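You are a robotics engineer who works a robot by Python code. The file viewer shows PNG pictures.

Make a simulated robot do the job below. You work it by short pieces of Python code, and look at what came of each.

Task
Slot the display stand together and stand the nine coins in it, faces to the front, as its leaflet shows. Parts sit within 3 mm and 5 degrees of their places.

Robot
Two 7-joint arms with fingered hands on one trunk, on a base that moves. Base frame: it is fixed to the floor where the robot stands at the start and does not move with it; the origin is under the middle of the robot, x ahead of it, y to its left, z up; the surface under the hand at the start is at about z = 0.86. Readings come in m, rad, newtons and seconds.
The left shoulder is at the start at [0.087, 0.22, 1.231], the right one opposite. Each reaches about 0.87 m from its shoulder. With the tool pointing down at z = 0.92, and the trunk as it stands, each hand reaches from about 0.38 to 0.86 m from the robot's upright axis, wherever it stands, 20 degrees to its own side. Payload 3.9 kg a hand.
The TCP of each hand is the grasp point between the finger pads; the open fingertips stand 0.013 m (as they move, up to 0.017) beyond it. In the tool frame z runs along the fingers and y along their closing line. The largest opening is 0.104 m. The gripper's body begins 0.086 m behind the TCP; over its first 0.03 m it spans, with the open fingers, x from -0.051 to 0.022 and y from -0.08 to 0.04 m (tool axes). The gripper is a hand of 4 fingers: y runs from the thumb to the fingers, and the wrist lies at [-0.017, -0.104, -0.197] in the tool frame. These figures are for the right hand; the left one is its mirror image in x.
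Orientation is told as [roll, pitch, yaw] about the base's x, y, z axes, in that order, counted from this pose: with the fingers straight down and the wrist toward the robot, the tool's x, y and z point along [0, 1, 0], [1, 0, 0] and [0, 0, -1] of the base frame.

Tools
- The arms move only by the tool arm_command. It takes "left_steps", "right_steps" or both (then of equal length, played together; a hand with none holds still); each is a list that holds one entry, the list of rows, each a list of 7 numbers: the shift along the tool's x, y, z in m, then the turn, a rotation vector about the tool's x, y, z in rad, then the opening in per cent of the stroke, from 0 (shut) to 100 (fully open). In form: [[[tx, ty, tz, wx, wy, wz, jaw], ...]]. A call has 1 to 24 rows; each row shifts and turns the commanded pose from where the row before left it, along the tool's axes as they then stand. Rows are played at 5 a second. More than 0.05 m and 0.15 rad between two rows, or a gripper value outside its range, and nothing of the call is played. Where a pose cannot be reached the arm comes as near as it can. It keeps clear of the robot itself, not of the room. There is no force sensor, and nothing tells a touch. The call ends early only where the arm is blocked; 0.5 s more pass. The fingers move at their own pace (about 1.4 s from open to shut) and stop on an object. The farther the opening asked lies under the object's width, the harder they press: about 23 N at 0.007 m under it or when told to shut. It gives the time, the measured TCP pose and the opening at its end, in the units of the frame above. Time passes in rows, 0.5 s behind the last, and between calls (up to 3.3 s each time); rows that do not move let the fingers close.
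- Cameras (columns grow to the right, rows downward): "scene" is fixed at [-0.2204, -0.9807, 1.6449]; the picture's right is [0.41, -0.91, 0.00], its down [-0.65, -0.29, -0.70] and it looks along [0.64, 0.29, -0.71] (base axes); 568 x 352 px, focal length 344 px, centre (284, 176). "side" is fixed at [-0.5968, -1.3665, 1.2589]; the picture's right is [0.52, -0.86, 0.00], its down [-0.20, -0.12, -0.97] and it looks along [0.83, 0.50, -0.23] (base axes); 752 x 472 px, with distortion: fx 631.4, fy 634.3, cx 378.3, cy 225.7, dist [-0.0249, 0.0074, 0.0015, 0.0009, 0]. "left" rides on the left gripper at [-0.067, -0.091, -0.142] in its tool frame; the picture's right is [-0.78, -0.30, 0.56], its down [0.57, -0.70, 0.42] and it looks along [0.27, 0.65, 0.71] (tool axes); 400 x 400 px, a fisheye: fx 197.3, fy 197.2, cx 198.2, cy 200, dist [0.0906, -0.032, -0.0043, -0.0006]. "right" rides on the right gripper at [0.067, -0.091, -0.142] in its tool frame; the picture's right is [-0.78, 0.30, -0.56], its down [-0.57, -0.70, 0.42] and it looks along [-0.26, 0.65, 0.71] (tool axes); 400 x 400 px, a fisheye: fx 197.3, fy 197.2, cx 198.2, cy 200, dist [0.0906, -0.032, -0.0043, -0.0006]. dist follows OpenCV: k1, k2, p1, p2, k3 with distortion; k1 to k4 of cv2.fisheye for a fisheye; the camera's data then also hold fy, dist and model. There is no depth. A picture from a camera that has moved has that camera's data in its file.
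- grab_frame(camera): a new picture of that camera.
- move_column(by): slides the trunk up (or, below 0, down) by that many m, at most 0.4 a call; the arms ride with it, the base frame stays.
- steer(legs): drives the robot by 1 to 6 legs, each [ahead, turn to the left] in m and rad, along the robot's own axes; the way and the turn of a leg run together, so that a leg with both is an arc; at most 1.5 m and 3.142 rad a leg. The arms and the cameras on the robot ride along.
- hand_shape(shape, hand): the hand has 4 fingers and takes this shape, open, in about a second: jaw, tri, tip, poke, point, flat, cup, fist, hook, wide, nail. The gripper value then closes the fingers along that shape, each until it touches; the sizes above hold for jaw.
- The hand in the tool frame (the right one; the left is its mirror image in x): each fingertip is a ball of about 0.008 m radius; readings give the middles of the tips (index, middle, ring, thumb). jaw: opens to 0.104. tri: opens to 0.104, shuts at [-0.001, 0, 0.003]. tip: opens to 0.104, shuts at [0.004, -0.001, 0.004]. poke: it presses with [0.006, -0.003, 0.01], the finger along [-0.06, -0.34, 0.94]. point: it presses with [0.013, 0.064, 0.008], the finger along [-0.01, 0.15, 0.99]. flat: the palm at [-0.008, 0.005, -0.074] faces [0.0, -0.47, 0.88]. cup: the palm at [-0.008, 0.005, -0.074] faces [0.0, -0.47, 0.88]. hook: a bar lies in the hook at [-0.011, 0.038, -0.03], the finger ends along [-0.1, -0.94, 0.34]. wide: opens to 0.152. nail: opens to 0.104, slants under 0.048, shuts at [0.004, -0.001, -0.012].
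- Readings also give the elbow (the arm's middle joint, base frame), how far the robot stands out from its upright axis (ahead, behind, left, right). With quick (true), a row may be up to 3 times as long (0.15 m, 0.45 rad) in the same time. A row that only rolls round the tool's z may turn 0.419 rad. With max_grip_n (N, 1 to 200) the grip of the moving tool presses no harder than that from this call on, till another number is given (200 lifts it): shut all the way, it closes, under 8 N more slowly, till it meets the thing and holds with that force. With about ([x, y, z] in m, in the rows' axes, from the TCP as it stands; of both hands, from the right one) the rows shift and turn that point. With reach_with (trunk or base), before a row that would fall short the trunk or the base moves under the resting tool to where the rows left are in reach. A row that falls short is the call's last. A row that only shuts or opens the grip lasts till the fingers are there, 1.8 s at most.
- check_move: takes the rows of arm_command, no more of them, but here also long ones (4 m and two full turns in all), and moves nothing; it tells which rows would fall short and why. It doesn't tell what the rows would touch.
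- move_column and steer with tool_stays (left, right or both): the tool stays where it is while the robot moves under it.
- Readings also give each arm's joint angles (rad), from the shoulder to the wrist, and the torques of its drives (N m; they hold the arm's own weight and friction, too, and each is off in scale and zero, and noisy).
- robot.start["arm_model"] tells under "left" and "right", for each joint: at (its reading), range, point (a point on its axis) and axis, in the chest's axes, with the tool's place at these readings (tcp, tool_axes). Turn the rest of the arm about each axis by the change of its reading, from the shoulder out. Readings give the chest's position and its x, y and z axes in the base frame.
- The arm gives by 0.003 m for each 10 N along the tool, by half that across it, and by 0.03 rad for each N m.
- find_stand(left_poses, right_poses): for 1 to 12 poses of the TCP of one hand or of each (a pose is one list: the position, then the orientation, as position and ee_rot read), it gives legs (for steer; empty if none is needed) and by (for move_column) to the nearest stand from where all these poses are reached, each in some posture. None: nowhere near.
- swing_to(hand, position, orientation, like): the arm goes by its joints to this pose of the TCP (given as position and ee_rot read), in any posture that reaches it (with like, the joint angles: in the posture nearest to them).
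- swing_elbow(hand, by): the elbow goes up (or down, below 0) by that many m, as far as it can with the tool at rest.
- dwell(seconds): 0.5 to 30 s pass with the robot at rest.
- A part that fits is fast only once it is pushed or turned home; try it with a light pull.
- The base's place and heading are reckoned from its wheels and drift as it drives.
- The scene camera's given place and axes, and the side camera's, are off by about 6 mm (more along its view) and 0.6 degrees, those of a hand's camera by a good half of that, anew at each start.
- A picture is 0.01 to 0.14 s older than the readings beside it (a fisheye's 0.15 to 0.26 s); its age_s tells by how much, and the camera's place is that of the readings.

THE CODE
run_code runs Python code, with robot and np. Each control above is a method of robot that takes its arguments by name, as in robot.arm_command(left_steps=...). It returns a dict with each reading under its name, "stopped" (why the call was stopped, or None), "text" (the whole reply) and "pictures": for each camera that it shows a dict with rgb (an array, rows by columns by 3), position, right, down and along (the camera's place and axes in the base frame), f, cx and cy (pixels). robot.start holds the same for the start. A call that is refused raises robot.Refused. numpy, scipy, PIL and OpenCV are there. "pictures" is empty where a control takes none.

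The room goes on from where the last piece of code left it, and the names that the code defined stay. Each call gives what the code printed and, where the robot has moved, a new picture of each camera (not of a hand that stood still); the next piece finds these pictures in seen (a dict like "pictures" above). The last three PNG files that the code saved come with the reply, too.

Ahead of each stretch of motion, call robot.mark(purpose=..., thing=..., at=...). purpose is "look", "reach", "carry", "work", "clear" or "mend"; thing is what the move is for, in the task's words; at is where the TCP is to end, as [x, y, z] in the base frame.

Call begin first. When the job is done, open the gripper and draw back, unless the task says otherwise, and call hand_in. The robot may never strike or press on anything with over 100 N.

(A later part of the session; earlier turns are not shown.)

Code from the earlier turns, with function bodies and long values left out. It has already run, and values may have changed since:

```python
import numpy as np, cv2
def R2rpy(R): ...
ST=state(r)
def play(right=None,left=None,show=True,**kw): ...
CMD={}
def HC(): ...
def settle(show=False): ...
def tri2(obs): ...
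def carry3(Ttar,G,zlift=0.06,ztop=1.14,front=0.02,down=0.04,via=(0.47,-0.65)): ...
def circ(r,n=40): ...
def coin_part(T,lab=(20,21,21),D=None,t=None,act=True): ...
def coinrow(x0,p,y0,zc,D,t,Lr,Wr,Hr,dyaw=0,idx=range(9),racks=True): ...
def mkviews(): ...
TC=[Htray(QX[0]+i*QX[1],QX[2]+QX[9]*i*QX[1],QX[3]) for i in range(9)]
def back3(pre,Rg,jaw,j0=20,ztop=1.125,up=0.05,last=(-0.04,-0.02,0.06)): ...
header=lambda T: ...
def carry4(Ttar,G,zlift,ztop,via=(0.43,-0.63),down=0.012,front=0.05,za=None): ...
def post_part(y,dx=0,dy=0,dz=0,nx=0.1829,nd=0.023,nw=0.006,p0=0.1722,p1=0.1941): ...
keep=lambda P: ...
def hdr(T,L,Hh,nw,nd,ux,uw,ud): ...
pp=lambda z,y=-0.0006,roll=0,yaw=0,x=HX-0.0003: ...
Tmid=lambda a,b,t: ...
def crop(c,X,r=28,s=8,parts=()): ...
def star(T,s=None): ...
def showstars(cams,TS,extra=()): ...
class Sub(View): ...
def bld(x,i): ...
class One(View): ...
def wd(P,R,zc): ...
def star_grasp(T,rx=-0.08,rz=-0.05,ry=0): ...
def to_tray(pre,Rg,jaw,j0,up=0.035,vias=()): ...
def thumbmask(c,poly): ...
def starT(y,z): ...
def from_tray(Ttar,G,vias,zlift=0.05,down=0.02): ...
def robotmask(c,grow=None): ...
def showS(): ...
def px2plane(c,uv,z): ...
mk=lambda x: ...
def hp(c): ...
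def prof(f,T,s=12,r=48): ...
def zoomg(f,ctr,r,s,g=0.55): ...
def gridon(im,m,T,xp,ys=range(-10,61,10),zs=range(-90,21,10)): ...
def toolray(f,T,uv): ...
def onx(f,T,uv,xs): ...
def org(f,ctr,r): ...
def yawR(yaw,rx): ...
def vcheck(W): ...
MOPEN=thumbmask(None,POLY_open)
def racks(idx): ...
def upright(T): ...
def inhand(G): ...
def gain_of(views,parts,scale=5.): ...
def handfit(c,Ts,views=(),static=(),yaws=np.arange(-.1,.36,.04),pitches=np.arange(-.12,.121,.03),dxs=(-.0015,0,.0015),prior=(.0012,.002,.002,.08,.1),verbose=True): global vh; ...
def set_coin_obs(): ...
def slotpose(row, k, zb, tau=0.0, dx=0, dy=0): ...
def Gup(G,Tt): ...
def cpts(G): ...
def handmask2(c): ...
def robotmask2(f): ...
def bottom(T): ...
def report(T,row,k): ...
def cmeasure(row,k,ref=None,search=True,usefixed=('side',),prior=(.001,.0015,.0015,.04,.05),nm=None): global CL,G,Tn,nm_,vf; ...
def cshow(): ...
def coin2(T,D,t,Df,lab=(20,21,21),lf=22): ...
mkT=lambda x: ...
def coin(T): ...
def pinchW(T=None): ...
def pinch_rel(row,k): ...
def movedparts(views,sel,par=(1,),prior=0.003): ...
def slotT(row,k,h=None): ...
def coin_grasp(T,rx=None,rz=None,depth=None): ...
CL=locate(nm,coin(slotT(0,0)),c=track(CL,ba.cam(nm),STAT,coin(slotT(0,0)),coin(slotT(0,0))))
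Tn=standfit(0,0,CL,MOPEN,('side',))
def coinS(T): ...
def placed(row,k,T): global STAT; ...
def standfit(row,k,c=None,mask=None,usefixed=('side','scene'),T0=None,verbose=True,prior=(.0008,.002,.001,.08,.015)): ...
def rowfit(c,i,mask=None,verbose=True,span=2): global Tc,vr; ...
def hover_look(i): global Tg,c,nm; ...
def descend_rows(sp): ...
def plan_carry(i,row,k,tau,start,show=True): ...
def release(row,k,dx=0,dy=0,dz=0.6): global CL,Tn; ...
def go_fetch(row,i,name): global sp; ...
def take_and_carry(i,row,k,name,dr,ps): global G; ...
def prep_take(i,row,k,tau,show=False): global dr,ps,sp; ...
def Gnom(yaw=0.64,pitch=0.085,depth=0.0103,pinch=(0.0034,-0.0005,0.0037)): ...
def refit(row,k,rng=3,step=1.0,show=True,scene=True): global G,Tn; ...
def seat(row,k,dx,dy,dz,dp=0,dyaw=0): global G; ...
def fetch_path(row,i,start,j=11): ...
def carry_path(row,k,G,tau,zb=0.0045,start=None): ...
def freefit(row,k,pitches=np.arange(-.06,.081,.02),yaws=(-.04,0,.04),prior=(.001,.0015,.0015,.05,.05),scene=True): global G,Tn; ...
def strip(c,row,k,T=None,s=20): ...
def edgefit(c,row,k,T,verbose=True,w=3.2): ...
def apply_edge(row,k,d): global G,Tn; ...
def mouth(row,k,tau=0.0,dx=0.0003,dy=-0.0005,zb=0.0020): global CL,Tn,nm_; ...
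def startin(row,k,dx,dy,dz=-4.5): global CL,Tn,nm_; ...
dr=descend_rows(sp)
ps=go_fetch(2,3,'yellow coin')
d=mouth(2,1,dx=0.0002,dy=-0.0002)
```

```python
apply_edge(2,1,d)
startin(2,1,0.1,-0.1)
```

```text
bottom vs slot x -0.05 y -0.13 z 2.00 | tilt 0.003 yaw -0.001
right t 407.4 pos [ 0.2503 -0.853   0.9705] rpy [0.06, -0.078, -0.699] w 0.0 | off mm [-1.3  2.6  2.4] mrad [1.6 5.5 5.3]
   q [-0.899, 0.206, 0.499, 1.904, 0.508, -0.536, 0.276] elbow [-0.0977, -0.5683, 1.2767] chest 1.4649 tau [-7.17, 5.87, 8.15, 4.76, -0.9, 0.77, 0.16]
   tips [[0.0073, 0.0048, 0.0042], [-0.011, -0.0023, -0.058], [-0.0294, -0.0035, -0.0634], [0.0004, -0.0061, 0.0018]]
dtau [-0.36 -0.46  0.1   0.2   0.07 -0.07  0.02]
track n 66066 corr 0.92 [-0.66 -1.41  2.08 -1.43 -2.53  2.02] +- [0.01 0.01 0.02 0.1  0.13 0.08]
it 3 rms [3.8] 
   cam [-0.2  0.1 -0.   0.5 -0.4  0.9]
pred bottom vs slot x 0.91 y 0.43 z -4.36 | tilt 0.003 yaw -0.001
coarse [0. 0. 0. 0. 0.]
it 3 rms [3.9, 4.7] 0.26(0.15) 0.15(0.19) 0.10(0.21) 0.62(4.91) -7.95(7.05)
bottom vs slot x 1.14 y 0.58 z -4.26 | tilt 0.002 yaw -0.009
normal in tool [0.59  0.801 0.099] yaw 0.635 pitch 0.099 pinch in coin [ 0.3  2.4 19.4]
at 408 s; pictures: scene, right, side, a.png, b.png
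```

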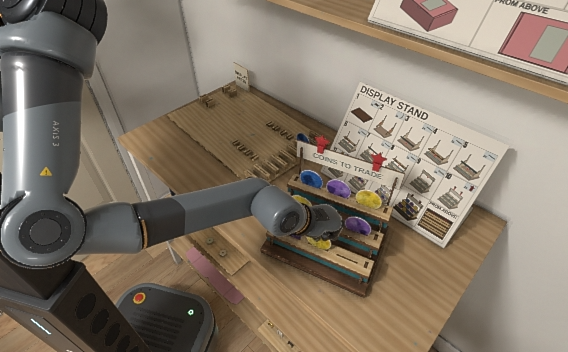

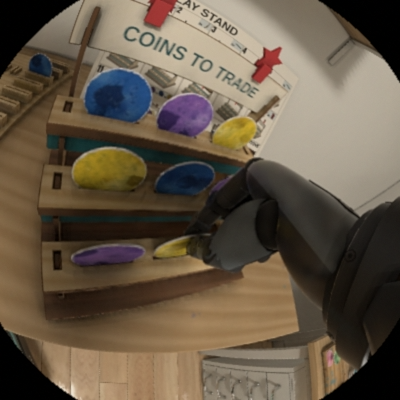

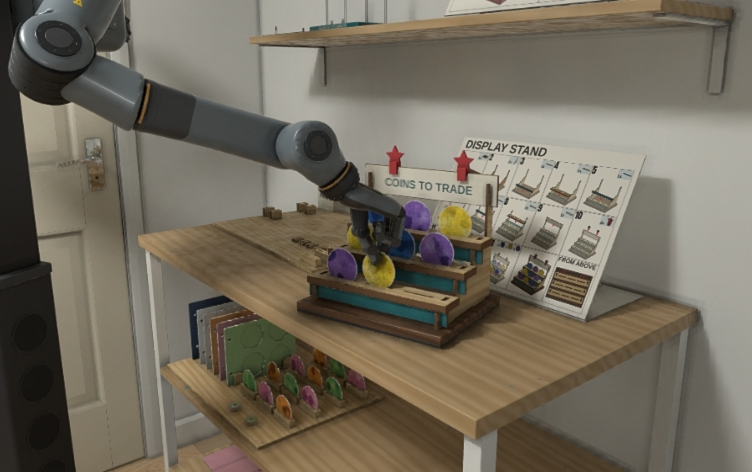

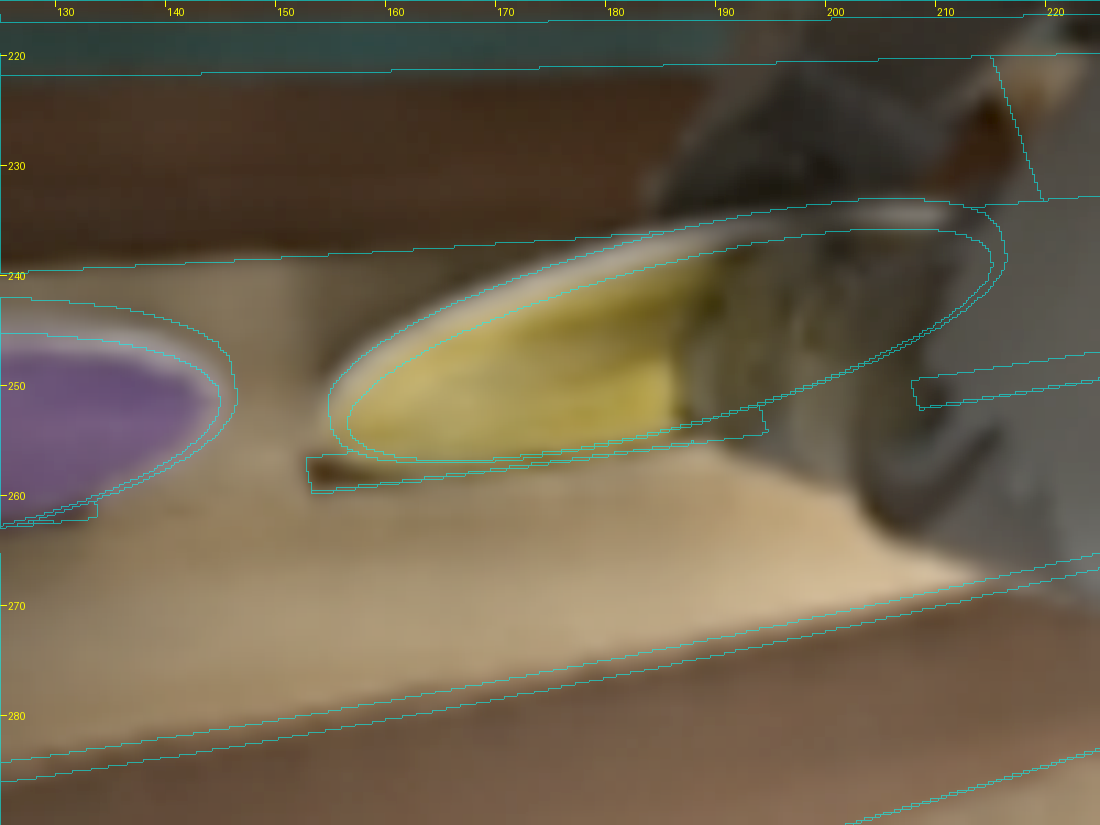

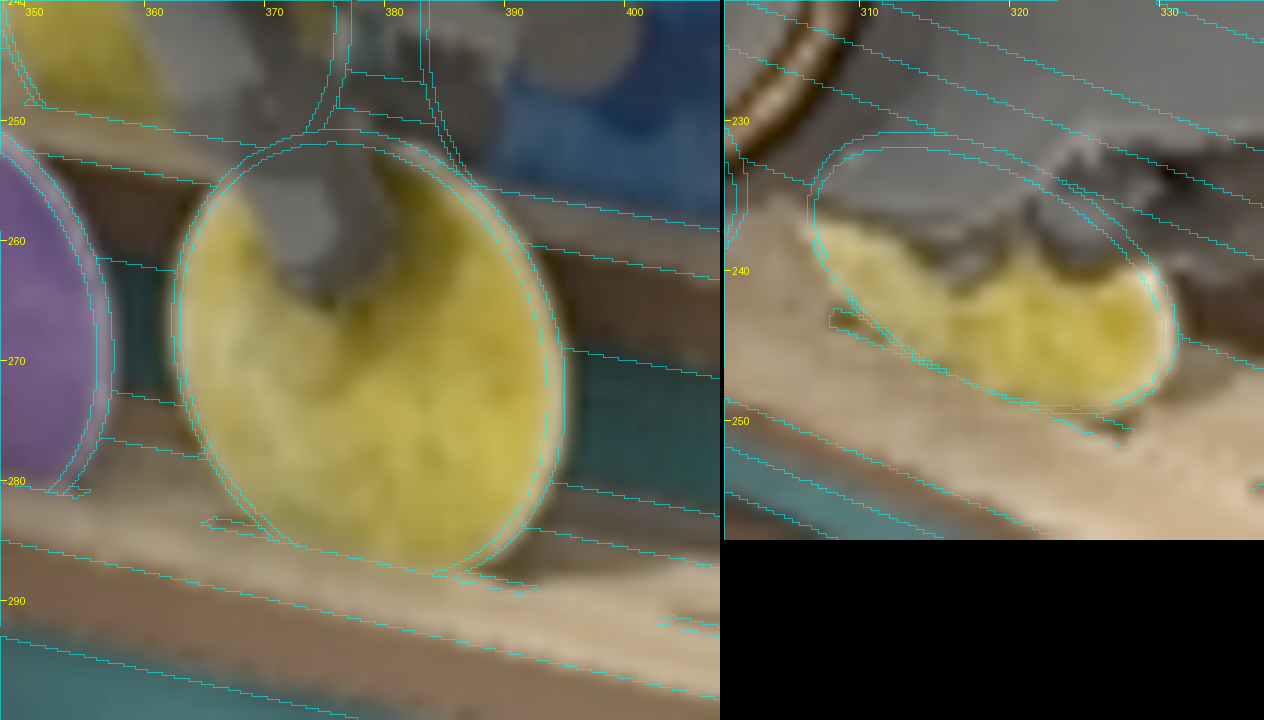

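```python
t0=np.array(ST['right_joint torques'])
seat(2,1,-1.0,-0.7,-8.1)
print('dtau',np.round(np.array(ST['right_joint torques'])-t0,2))
```

```text
right t 408.8 pos [ 0.2502 -0.8527  0.9632] rpy [0.058, -0.083, -0.697] w 0.0 | off mm [-0.4  3.5  3.2] mrad [-3.2  3.   7.1]
   q [-0.888, 0.208, 0.494, 1.878, 0.511, -0.517, 0.267] elbow [-0.0931, -0.5704, 1.2757] chest 1.4653 tau [-7.55, 5.23, 6.94, 3.85, -0.76, 0.47, 0.13]
   tips [[0.0073, 0.0048, 0.0042], [-0.011, -0.0023, -0.058], [-0.0294, -0.0035, -0.0634], [0.0004, -0.0061, 0.0018]]
track n 66246 corr 0.88 [-0.46 -1.21  0.73  1.22 -2.54  1.97] +- [0.01 0.01 0.02 0.11 0.14 0.08]
it 2 rms [3.8] 
   cam [ 0.1 -0.  -0.1 -0.6 -0.5 -0.2]
pred bottom vs slot x 0.27 y -0.55 z -10.76 | tilt -0.001 yaw -0.008
coarse [0. 0. 0. 0. 0.]
it 7 rms [4.2, 4.5] 0.24(0.17) 0.29(0.23) 0.68(0.24) -23.30(5.00) 10.46(8.37)
bottom vs slot x 1.73 y -0.26 z -10.07 | tilt 0.022 yaw 0.002
normal in tool [0.599 0.796 0.081] yaw 0.645 pitch 0.081 pinch in coin [ 0.1  2.1 18.8]
dtau [-0.42 -0.6  -1.37 -1.14  0.1  -0.32 -0.06]
at 409 s; pictures: scene, right, side, a.png, b.png
```

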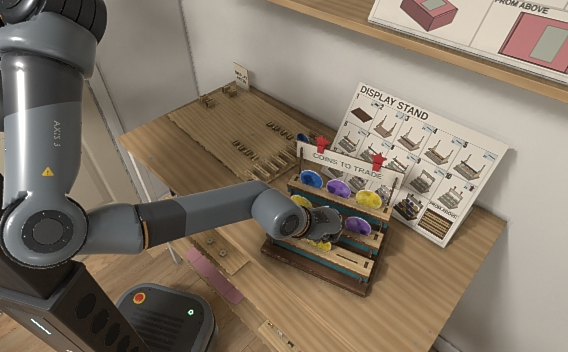

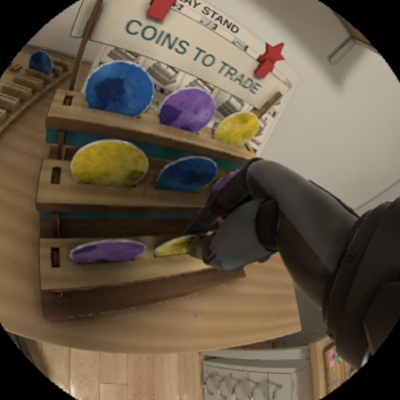

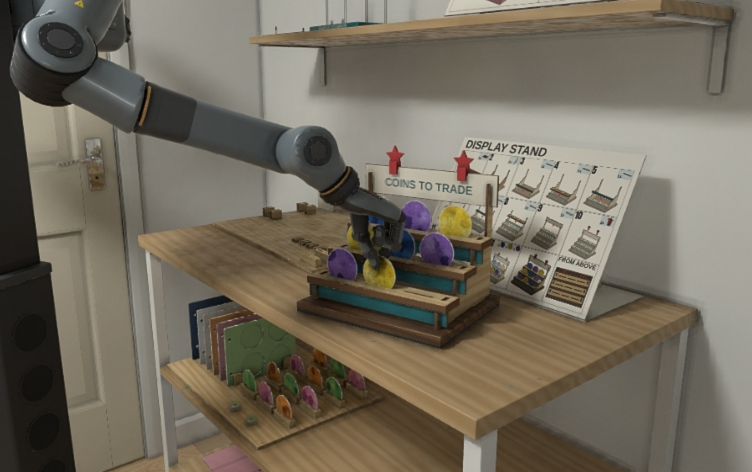

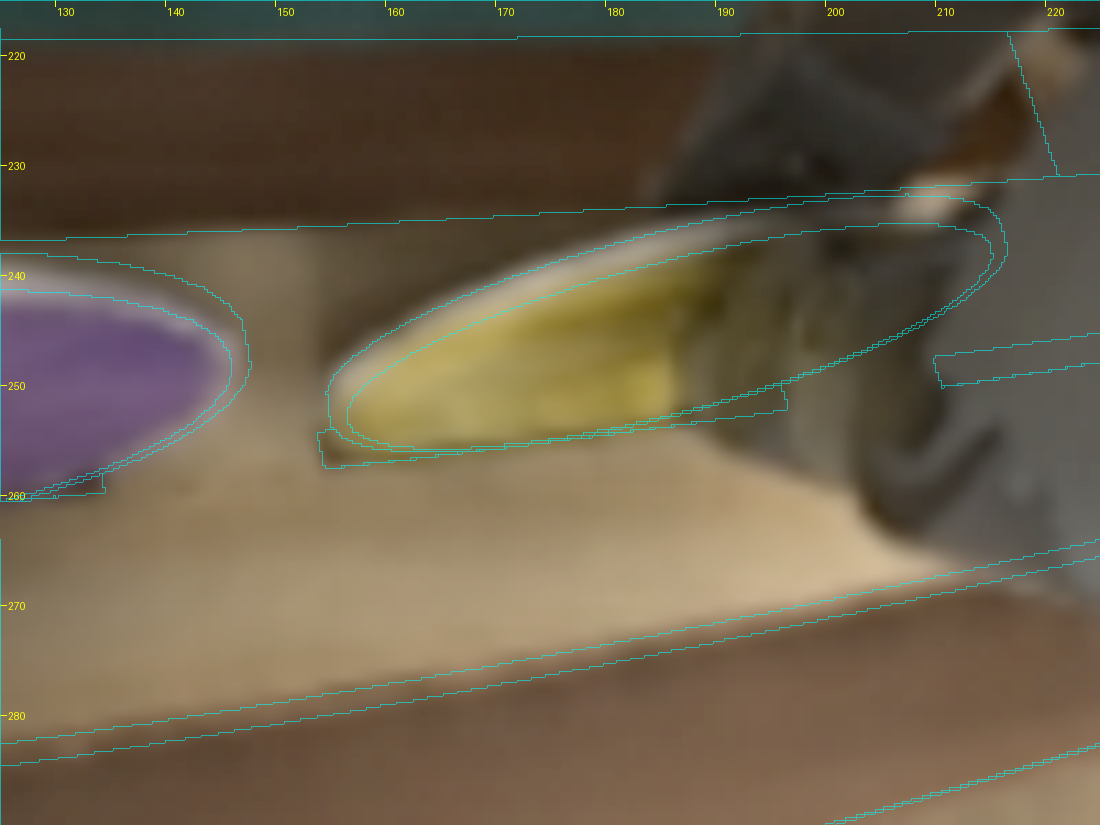

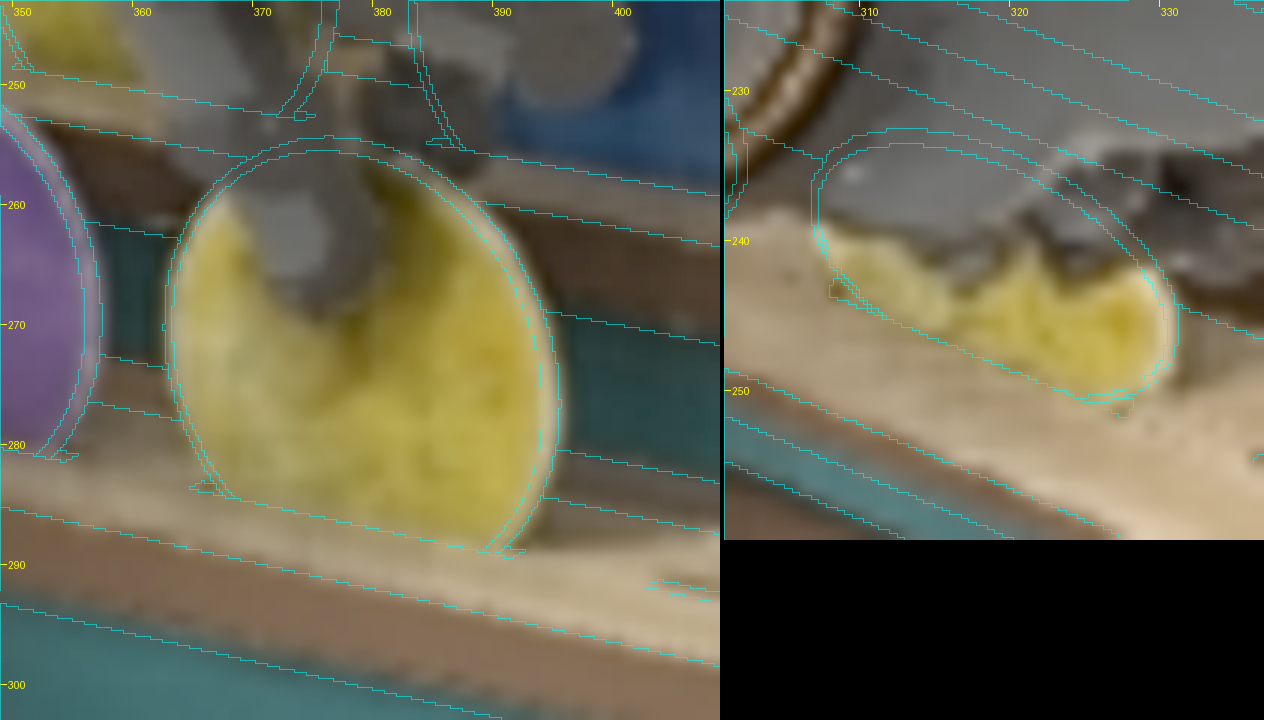

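```python
robot.mark(purpose='clear',thing='yellow coin',at=list(map(float,CMD['right'][0])))
release(2,1,dz=0)
Tq=standfit(2,1,CL,MOPEN,('side',),prior=(.0002,.002,.002,.08,.008))
```

```text
right t 411.0 pos [ 0.2492 -0.8527  0.9614] rpy [0.058, -0.078, -0.699] w 0.0125 | off mm [-1.4  3.5  1.4] mrad [0.1 6.8 5.1]
   q [-0.887, 0.208, 0.492, 1.874, 0.511, -0.515, 0.265] elbow [-0.091, -0.5722, 1.2757] chest 1.4653 tau [-7.71, 6.47, 8.12, 4.79, -0.87, 0.75, 0.17]
   tips [[0.0074, 0.0133, 0.004], [-0.0109, -0.0028, -0.0462], [-0.0306, -0.0072, -0.0541], [0.0001, -0.014, 0.0021]]
track n 67147 corr 0.95 [ 0.11 -0.94  1.33 -0.58 -1.73  2.09] +- [0.01 0.01 0.02 0.1  0.12 0.07]
it 2 rms [4.0] 
   cam [ 0.  -0.   0.1  0.2 -0.7  0.1]
it 5 rms [4.1, 4.5] 0.41(0.32) -0.13(0.22) 0.95(0.23) 5.08(6.83) 1.82(7.20)
coin 2 1 centre off mm [ 0.54 -0.13  0.95] bottom vs slot x 0.37 y -0.13 z -11.05 | tilt -0.005 yaw 0.002
it 4 rms [4.1, 4.5] 0.06(0.17) -0.15(0.19) 0.90(0.23) 11.85(4.58) 0.57(5.49)
coin 2 1 centre off mm [ 0.37 -0.15  0.9 ] bottom vs slot x -0.01 y -0.15 z -11.10 | tilt -0.012 yaw 0.001
at 411 s; pictures: scene, right, side, a.png, b.png
```

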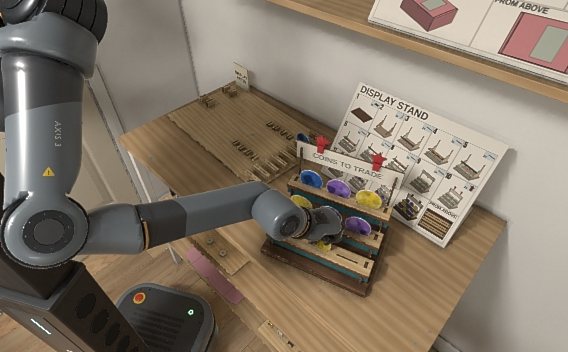

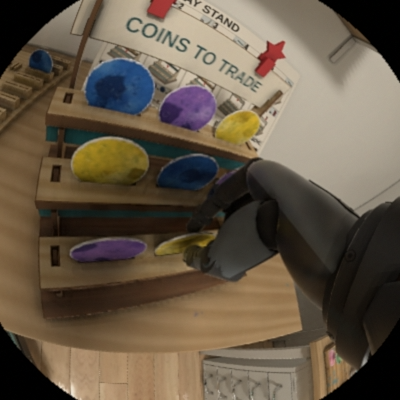

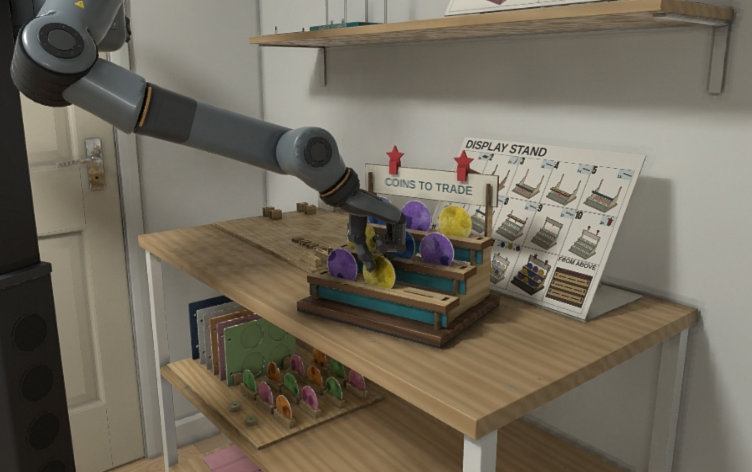

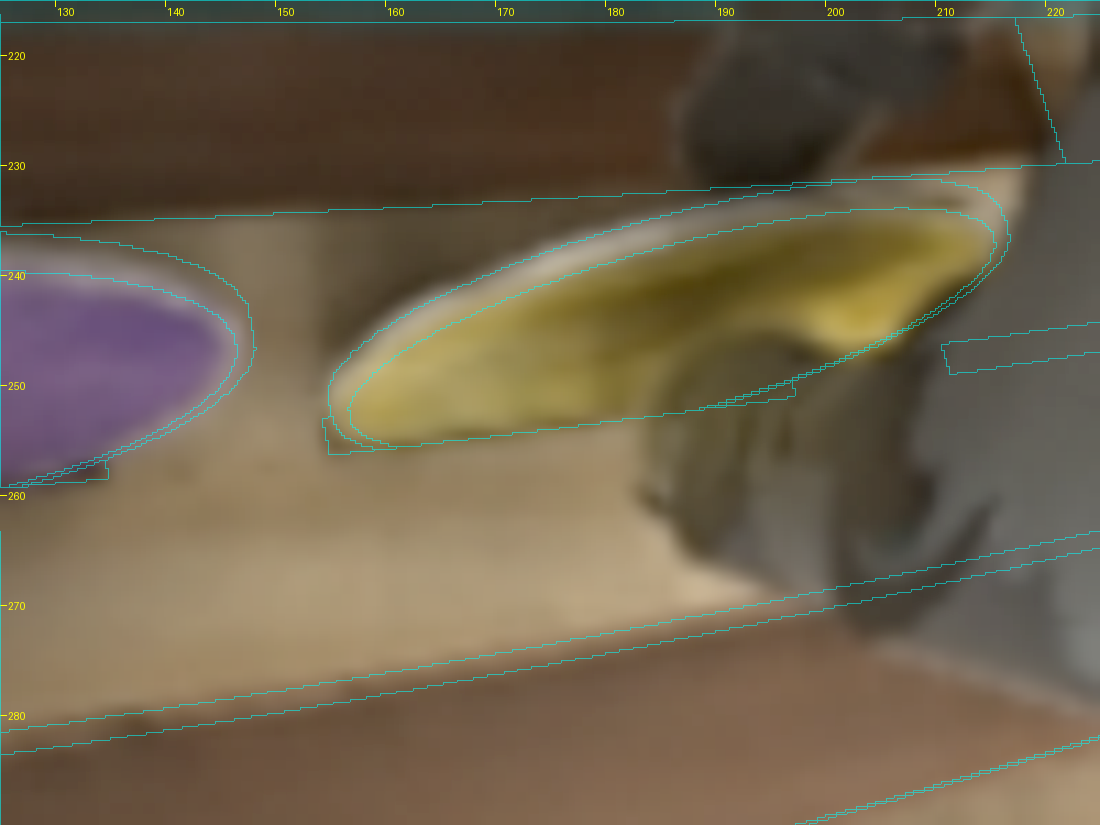

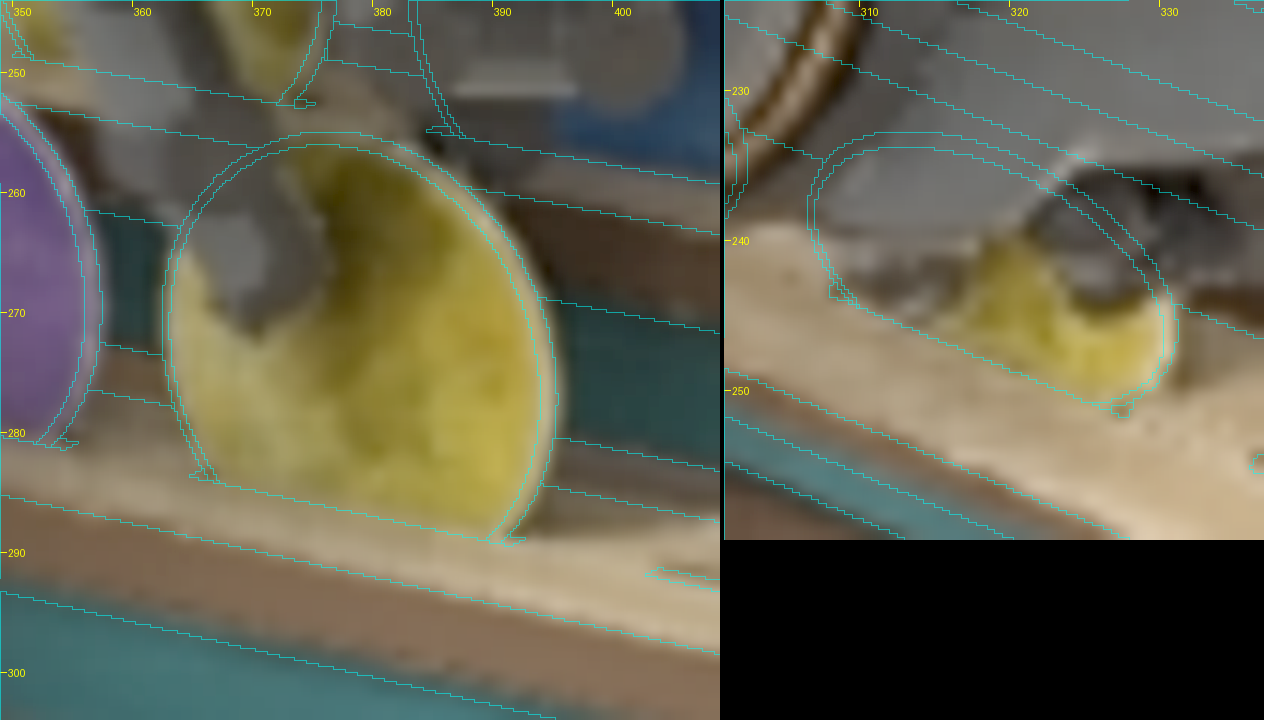

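```python
placed(2,1,Tq)
ps=go_fetch(2,6,'blue coin')
for p in ps: print(np.round(p[0],3),np.round(R2rpy(p[1]),2),p[2])
```

```text
rows 15 near: {'hand/coinS21': (11, 1), 'hand/coinS20': (13, 3), 'hand/coin6': (10, 15), 'hand/coin6b': (19, 15)}
   min wrist-shoulder 0.332 max 0.552
17 every row is in reach
right fingertips at the last pose, as 
[ 0.25  -0.856  0.978] [ 0.06 -0.08 -0.7 ] 11.0
[ 0.249 -0.846  0.994] [ 0.06 -0.08 -0.69] 11.0
[ 0.246 -0.814  0.995] [ 0.06 -0.08 -0.66] 11.0
[ 0.244 -0.772  0.995] [ 0.06 -0.08 -0.62] 11.0
[ 0.246 -0.73   0.994] [ 0.06 -0.08 -0.57] 11.0
[ 0.258 -0.691  0.991] [ 0.05 -0.08 -0.55] 11.0
[ 0.292 -0.666  0.989] [ 0.05 -0.07 -0.56] 11.0
[ 0.33  -0.648  0.988] [ 0.05 -0.07 -0.6 ] 11.0
[ 0.369 -0.63   0.986] [ 0.04 -0.07 -0.63] 11.0
[ 0.41  -0.622  0.984] [ 0.04 -0.06 -0.67] 11.0
[ 0.452 -0.625  0.981] [ 0.04 -0.06 -0.72] 11.0
[ 0.494 -0.634  0.977] [ 0.04 -0.06 -0.76] 11.0
[ 0.535 -0.642  0.974] [ 0.04 -0.06 -0.81] 11.0
[ 0.576 -0.65   0.971] [ 0.04 -0.06 -0.85] 11.0
[ 0.609 -0.657  0.968] [ 0.04 -0.06 -0.89] 11.0
[ 0.632 -0.662  0.963] [ 0.04 -0.06 -0.92] 11.0
[ 0.64  -0.666  0.954] [ 0.04 -0.06 -0.96] 11.0
at 411 s; pictures: scene, side
```

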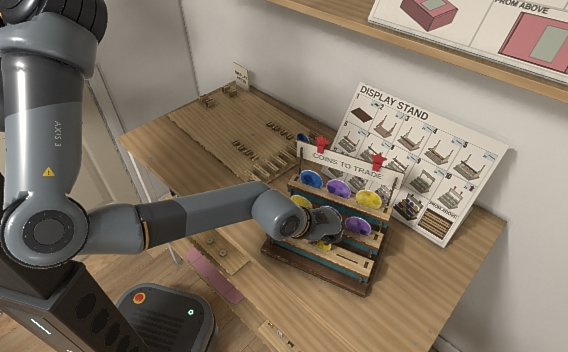

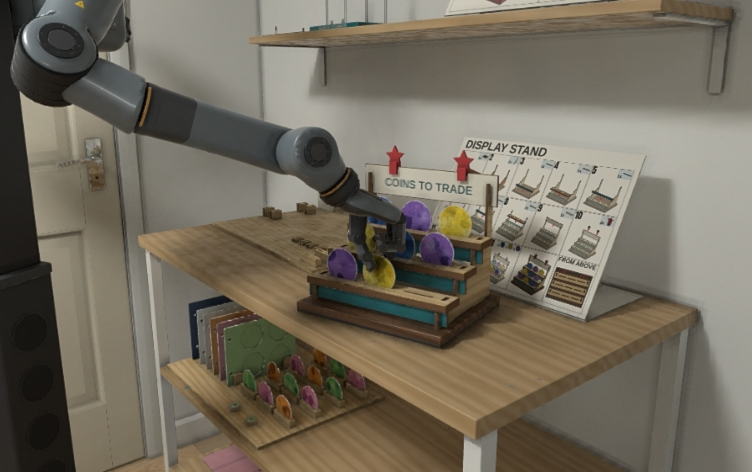

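```python
robot.mark(purpose='reach',thing='blue coin',at=list(map(float,coin_grasp(TC[6])[0])))
r=play(right=ps); settle()
prep_take(6,2,2,0.0,show=True)
```

```text
right t 415.4 pos [ 0.6376 -0.6618  0.9549] rpy [0.042, -0.061, -0.959] w 0.0131 | off mm [-2.6  3.7  0.4] mrad [ 4.  -0.6  0.5]
   q [0.159, 0.267, 0.028, 1.222, -0.403, -1.065, 1.288] elbow [0.2086, -0.5536, 1.1964] chest 1.4654 tau [14.13, 5.67, 2.98, 6.14, -1.3, 0.42, 0.17]
   tips [[0.0074, 0.0133, 0.004], [-0.0109, -0.0028, -0.0462], [-0.0306, -0.0072, -0.0541], [0.0001, -0.014, 0.0021]]
coarse [-3.  0.  0.]
it 4 rms [2.7] 0.23(0.06) 0.07(0.16) -0.45(0.18) 8.29(1.86) -0.22(0.34) 4.22(5.77)
pinch in coin: seen [ 0.2  1.5 52.5] cmd [ 5.3 -1.9 53.1]  want z 21.2
[ 0.64  -0.667  0.939] [ 0.04 -0.06 -0.96] 0.561
[ 0.64  -0.667  0.954] [ 0.04 -0.06 -0.96] 0.552
[ 0.64  -0.667  0.977] [ 0.04 -0.06 -0.96] 0.539
[ 0.62  -0.663  0.998] [ 0.04 -0.06 -0.92] 0.508
[ 0.578 -0.653  0.999] [ 0.04 -0.06 -0.84] 0.469
[ 0.535 -0.644  1.   ] [ 0.04 -0.06 -0.75] 0.432
[ 0.492 -0.635  1.001] [ 0.05 -0.07 -0.67] 0.399
[ 0.449 -0.626  1.002] [ 0.05 -0.07 -0.58] 0.369
[ 0.405 -0.624  1.002] [ 0.05 -0.07 -0.52] 0.345
[ 0.362 -0.632  1.001] [ 0.05 -0.07 -0.48] 0.33
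[ 0.321 -0.648  1.   ] [ 0.05 -0.07 -0.48] 0.325
[ 0.28  -0.665  0.998] [ 0.05 -0.07 -0.48] 0.326
[ 0.244 -0.689  0.997] [ 0.05 -0.07 -0.49] 0.336
[ 0.227 -0.729  0.996] [ 0.05 -0.07 -0.53] 0.356
[ 0.224 -0.772  0.996] [ 0.05 -0.07 -0.58] 0.38
[ 0.223 -0.816  0.995] [ 0.05 -0.07 -0.62] 0.407
[ 0.223 -0.86   0.994] [ 0.05 -0.07 -0.64] 0.438
[ 0.224 -0.897  0.994] [ 0.05 -0.07 -0.66] 0.464
[ 0.227 -0.921  0.991] [ 0.05 -0.07 -0.68] 0.483
[ 0.238 -0.927  0.985] [ 0.05 -0.07 -0.69] 0.491
[ 0.247 -0.93   0.98 ] [ 0.05 -0.07 -0.7 ] 0.496
rows 18 near: {'part/coinS20': (18, 11), 'part/shelf1': (4, 18), 'hand/coinS21': (17, 15), 'part/coinS21': (13, 18)}
   min wrist-shoulder 0.325 max 0.529
21 every row is in reach
right fingertips at the last pose, as now bent (base frame): [[0.261, -0.93, 0
at 416 s; pictures: scene, right, side, a.png
```

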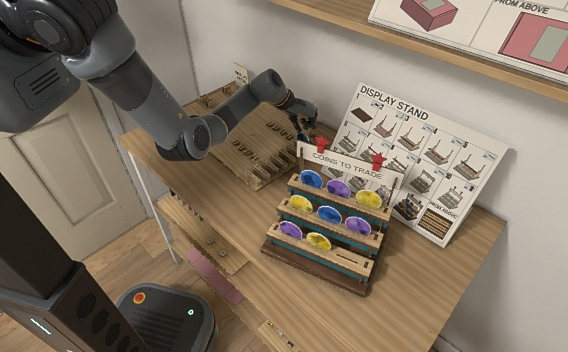

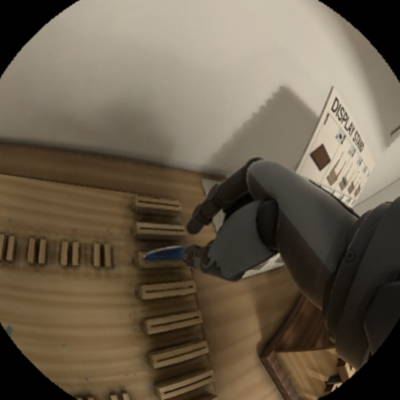

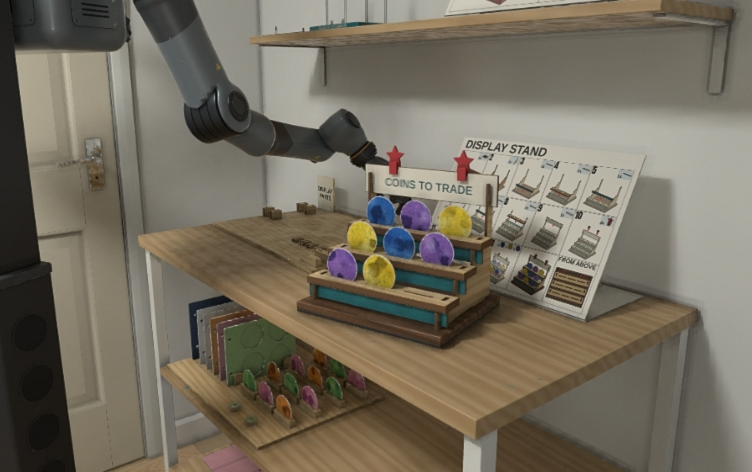

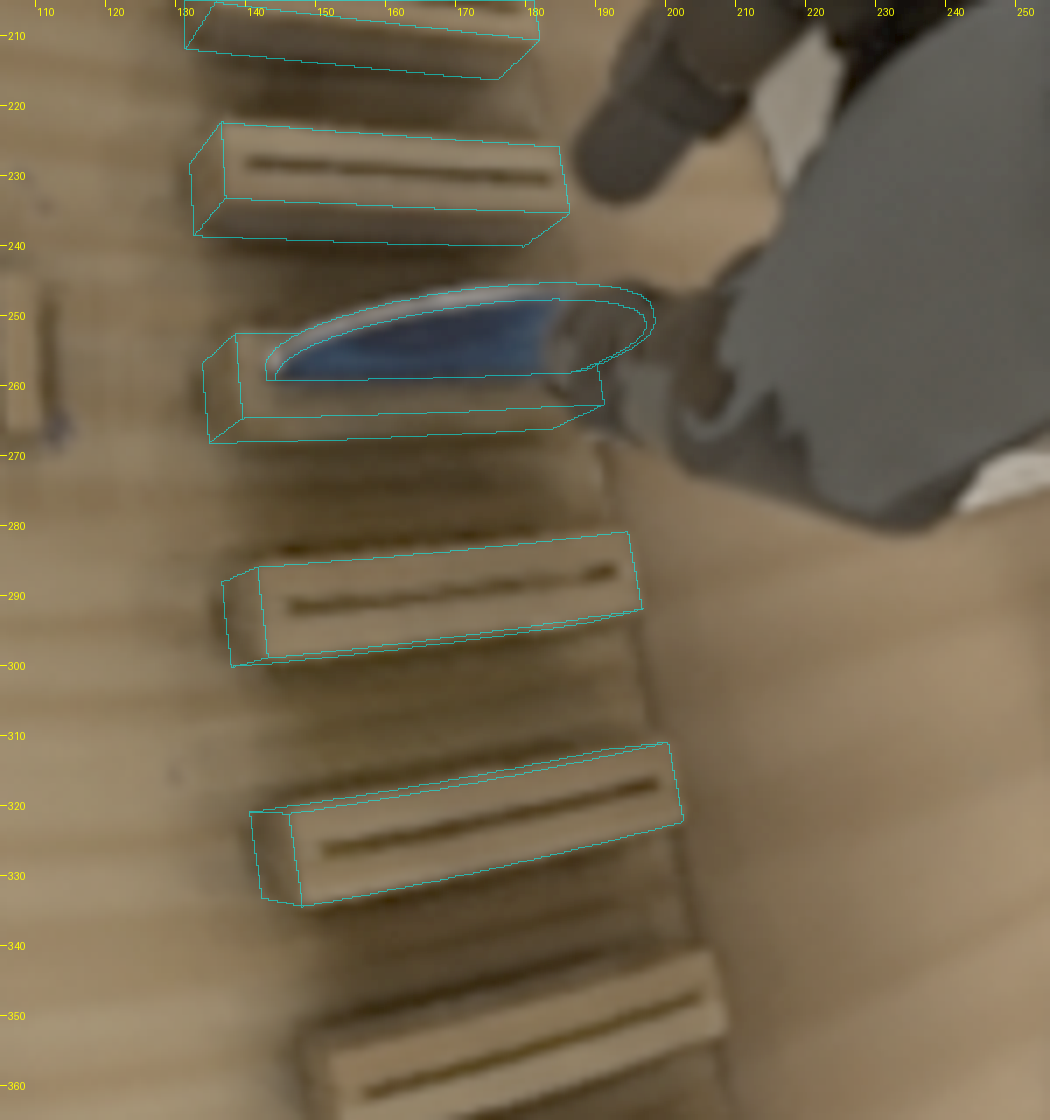

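```python
take_and_carry(6,2,2,'blue coin',dr,ps)
freefit(2,2); d=edgefit(CL,2,2,Tn); cshow(); _=strip(CL,2,2,Tn); print('d',d)
```

```text
right t 418.2 pos [ 0.6383 -0.6644  0.9223] rpy [0.042, -0.061, -0.957] w 0.0 | off mm [-1.2  2.4 -0.8] mrad [ 4.  -0.6  2.5]
   q [0.183, 0.267, 0.016, 1.093, -0.433, -0.972, 1.353] elbow [0.2179, -0.5505, 1.1966] chest 1.4654 tau [14.87, 6.18, 3.09, 5.79, -1.21, 0.35, 0.17]
   tips [[0.0067, 0.0048, 0.0033], [-0.011, -0.0037, -0.0481], [-0.0299, -0.007, -0.0564], [-0.0009, -0.0065, 0.0008]]
right t 423.0 pos [ 0.2468 -0.9282  0.9828] rpy [0.051, -0.07, -0.696] w 0.0 | off mm [-0.5  2.   2.8] mrad [-1.1 -1.5 -1. ]
   q [-0.869, 0.403, 0.59, 1.735, 0.78, -0.543, 0.148] elbow [-0.0783, -0.6264, 1.2915] chest 1.4661 tau [-7.51, 8.33, 9.91, 4.26, -0.88, 0.76, 0.19]
   tips [[0.0067, 0.0048, 0.0033], [-0.0109, -0.0028, -0.057], [-0.0298, -0.0051, -0.065], [-0.0007, -0.0062, 0.0033]]
it 4 rms [3.6] 
   cam [-0.5 -0.7  1.7  2.  -1.2 -0.1]
pred bottom vs slot x 1.46 y -0.64 z 5.57 | tilt 0.002 yaw -0.000
coarse [  1.   0.   0. -40.  40.]
it 8 rms [4.1, 4.2] -0.26(0.13) 0.56(0.15) 2.23(0.15) -40.66(3.93) 11.76(6.36)
bottom vs slot x 3.33 y -0.06 z 7.85 | tilt 0.043 yaw 0.012
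normal in tool [0.606 0.794 0.044] yaw 0.652 pitch 0.044 pinch in coin [-0.2  0.1 19.5]
coarse [ 0. 20.  0.]
it 5 rms [4.6, 4.5, 6.0] -0.45(0.14) -0.46(0.16) 0.44(0.18) 12.81(4.63) -21.32(6.65)
bottom vs slot x 2.19 y -0.55 z 8.25 | tilt 0.030 yaw -0.010
normal in tool [0.589 0.806 0.057] yaw 0.630 pitch 0.057 pinch in coin [ 0.2  0.5 19.1]
edge: shift -1.4 rms 16.6 ([17.9 17.2]) -> bottom x 0.79
d -1.3999999999999986
at 424 s; pictures: scene, right, side, a.png, b.png, c.png
```

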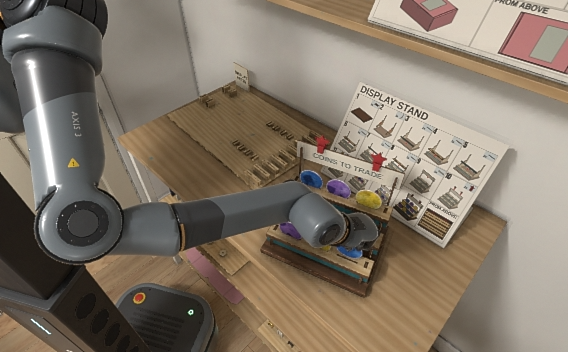

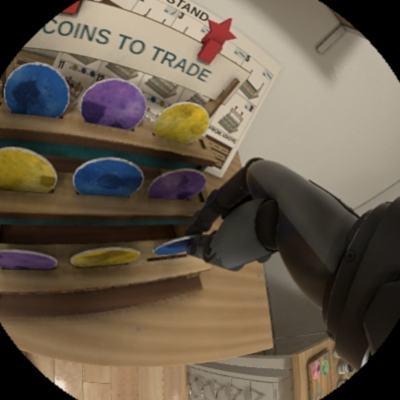

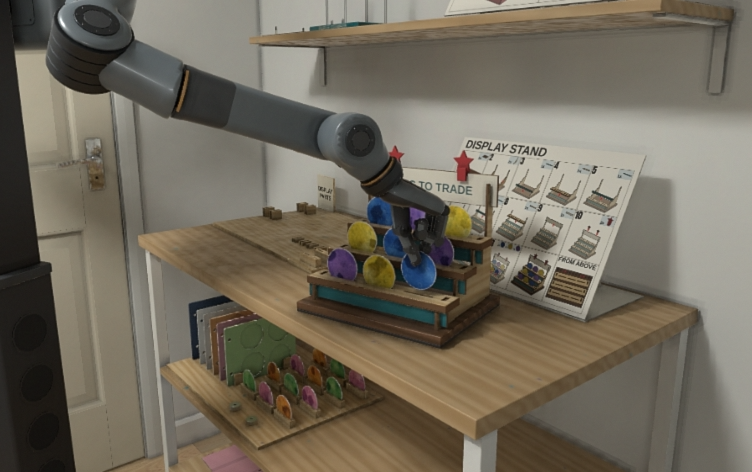

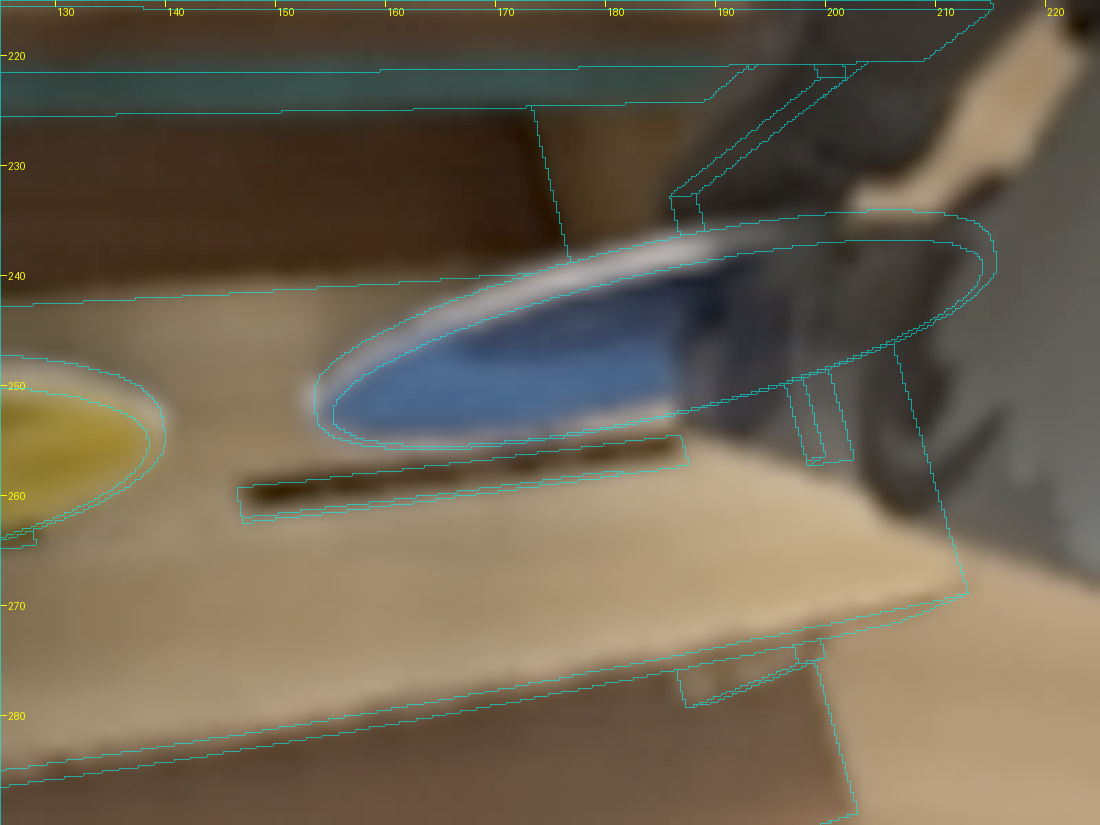

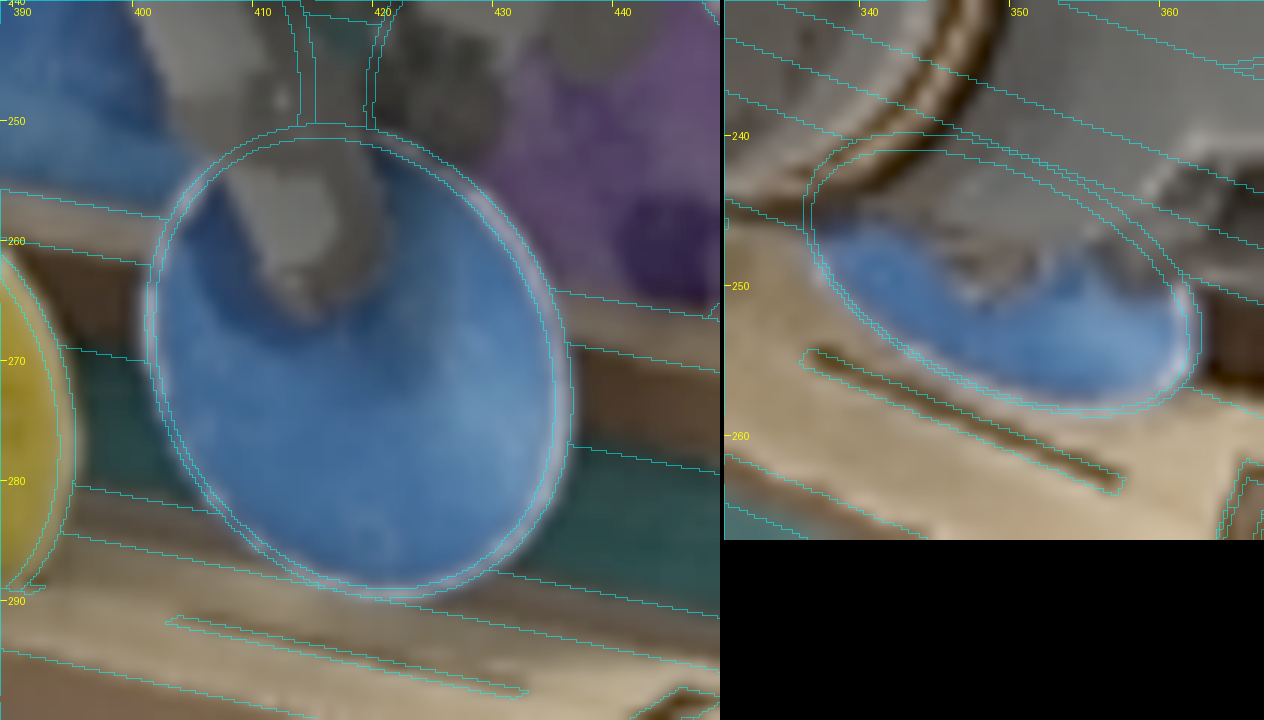

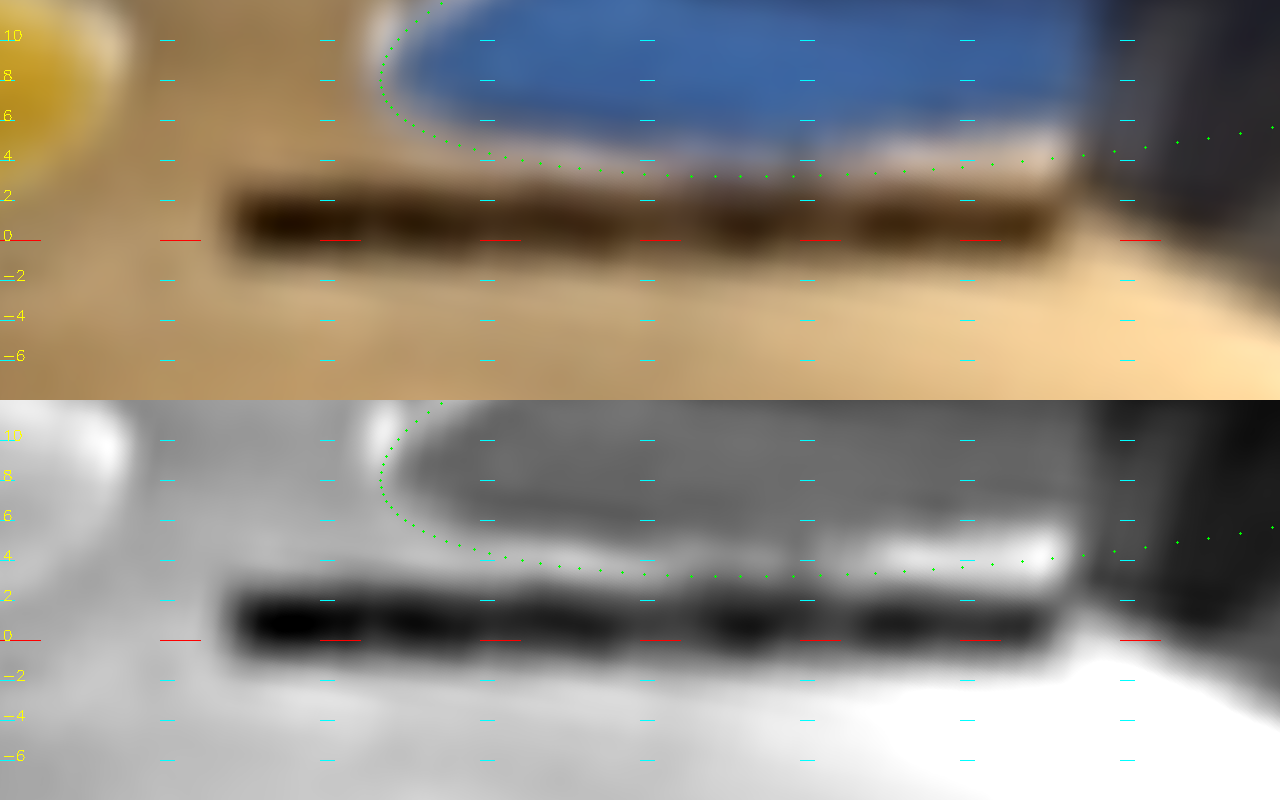

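```python
d=mouth(2,2,dx=0.0005,dy=-0.0002)
```

```text
right t 424.2 pos [ 0.2477 -0.9274  0.9762] rpy [0.035, -0.046, -0.681] w 0.0 | off mm [0.5 2.5 2.4] mrad [ 0.2 -2.6  3.5]
   q [-0.859, 0.421, 0.576, 1.712, 0.778, -0.553, 0.14] elbow [-0.0792, -0.6306, 1.2918] chest 1.4661 tau [-7.86, 9.33, 9.83, 4.03, -0.86, 0.77, 0.13]
   tips [[0.0067, 0.0048, 0.0033], [-0.0109, -0.0028, -0.057], [-0.0298, -0.0051, -0.065], [0.0006, -0.0065, 0.003]]
track n 70270 corr 0.94 [ 0.45 -1.16  1.64  1.64 -3.32  0.24] +- [0.01 0.01 0.02 0.09 0.1  0.08]
it 1 rms [3.6] 
   cam [ 0.  -0.   0.   0.1  0.1 -0. ]
bottom vs slot x 0.42 y -0.27 z 1.63 | tilt 0.002 yaw 0.006
edge: shift -1.8 rms 5.6 ([9.  7.3]) -> bottom x -1.38
at 425 s; pictures: scene, right, side, a.png, b.png, c.png
```

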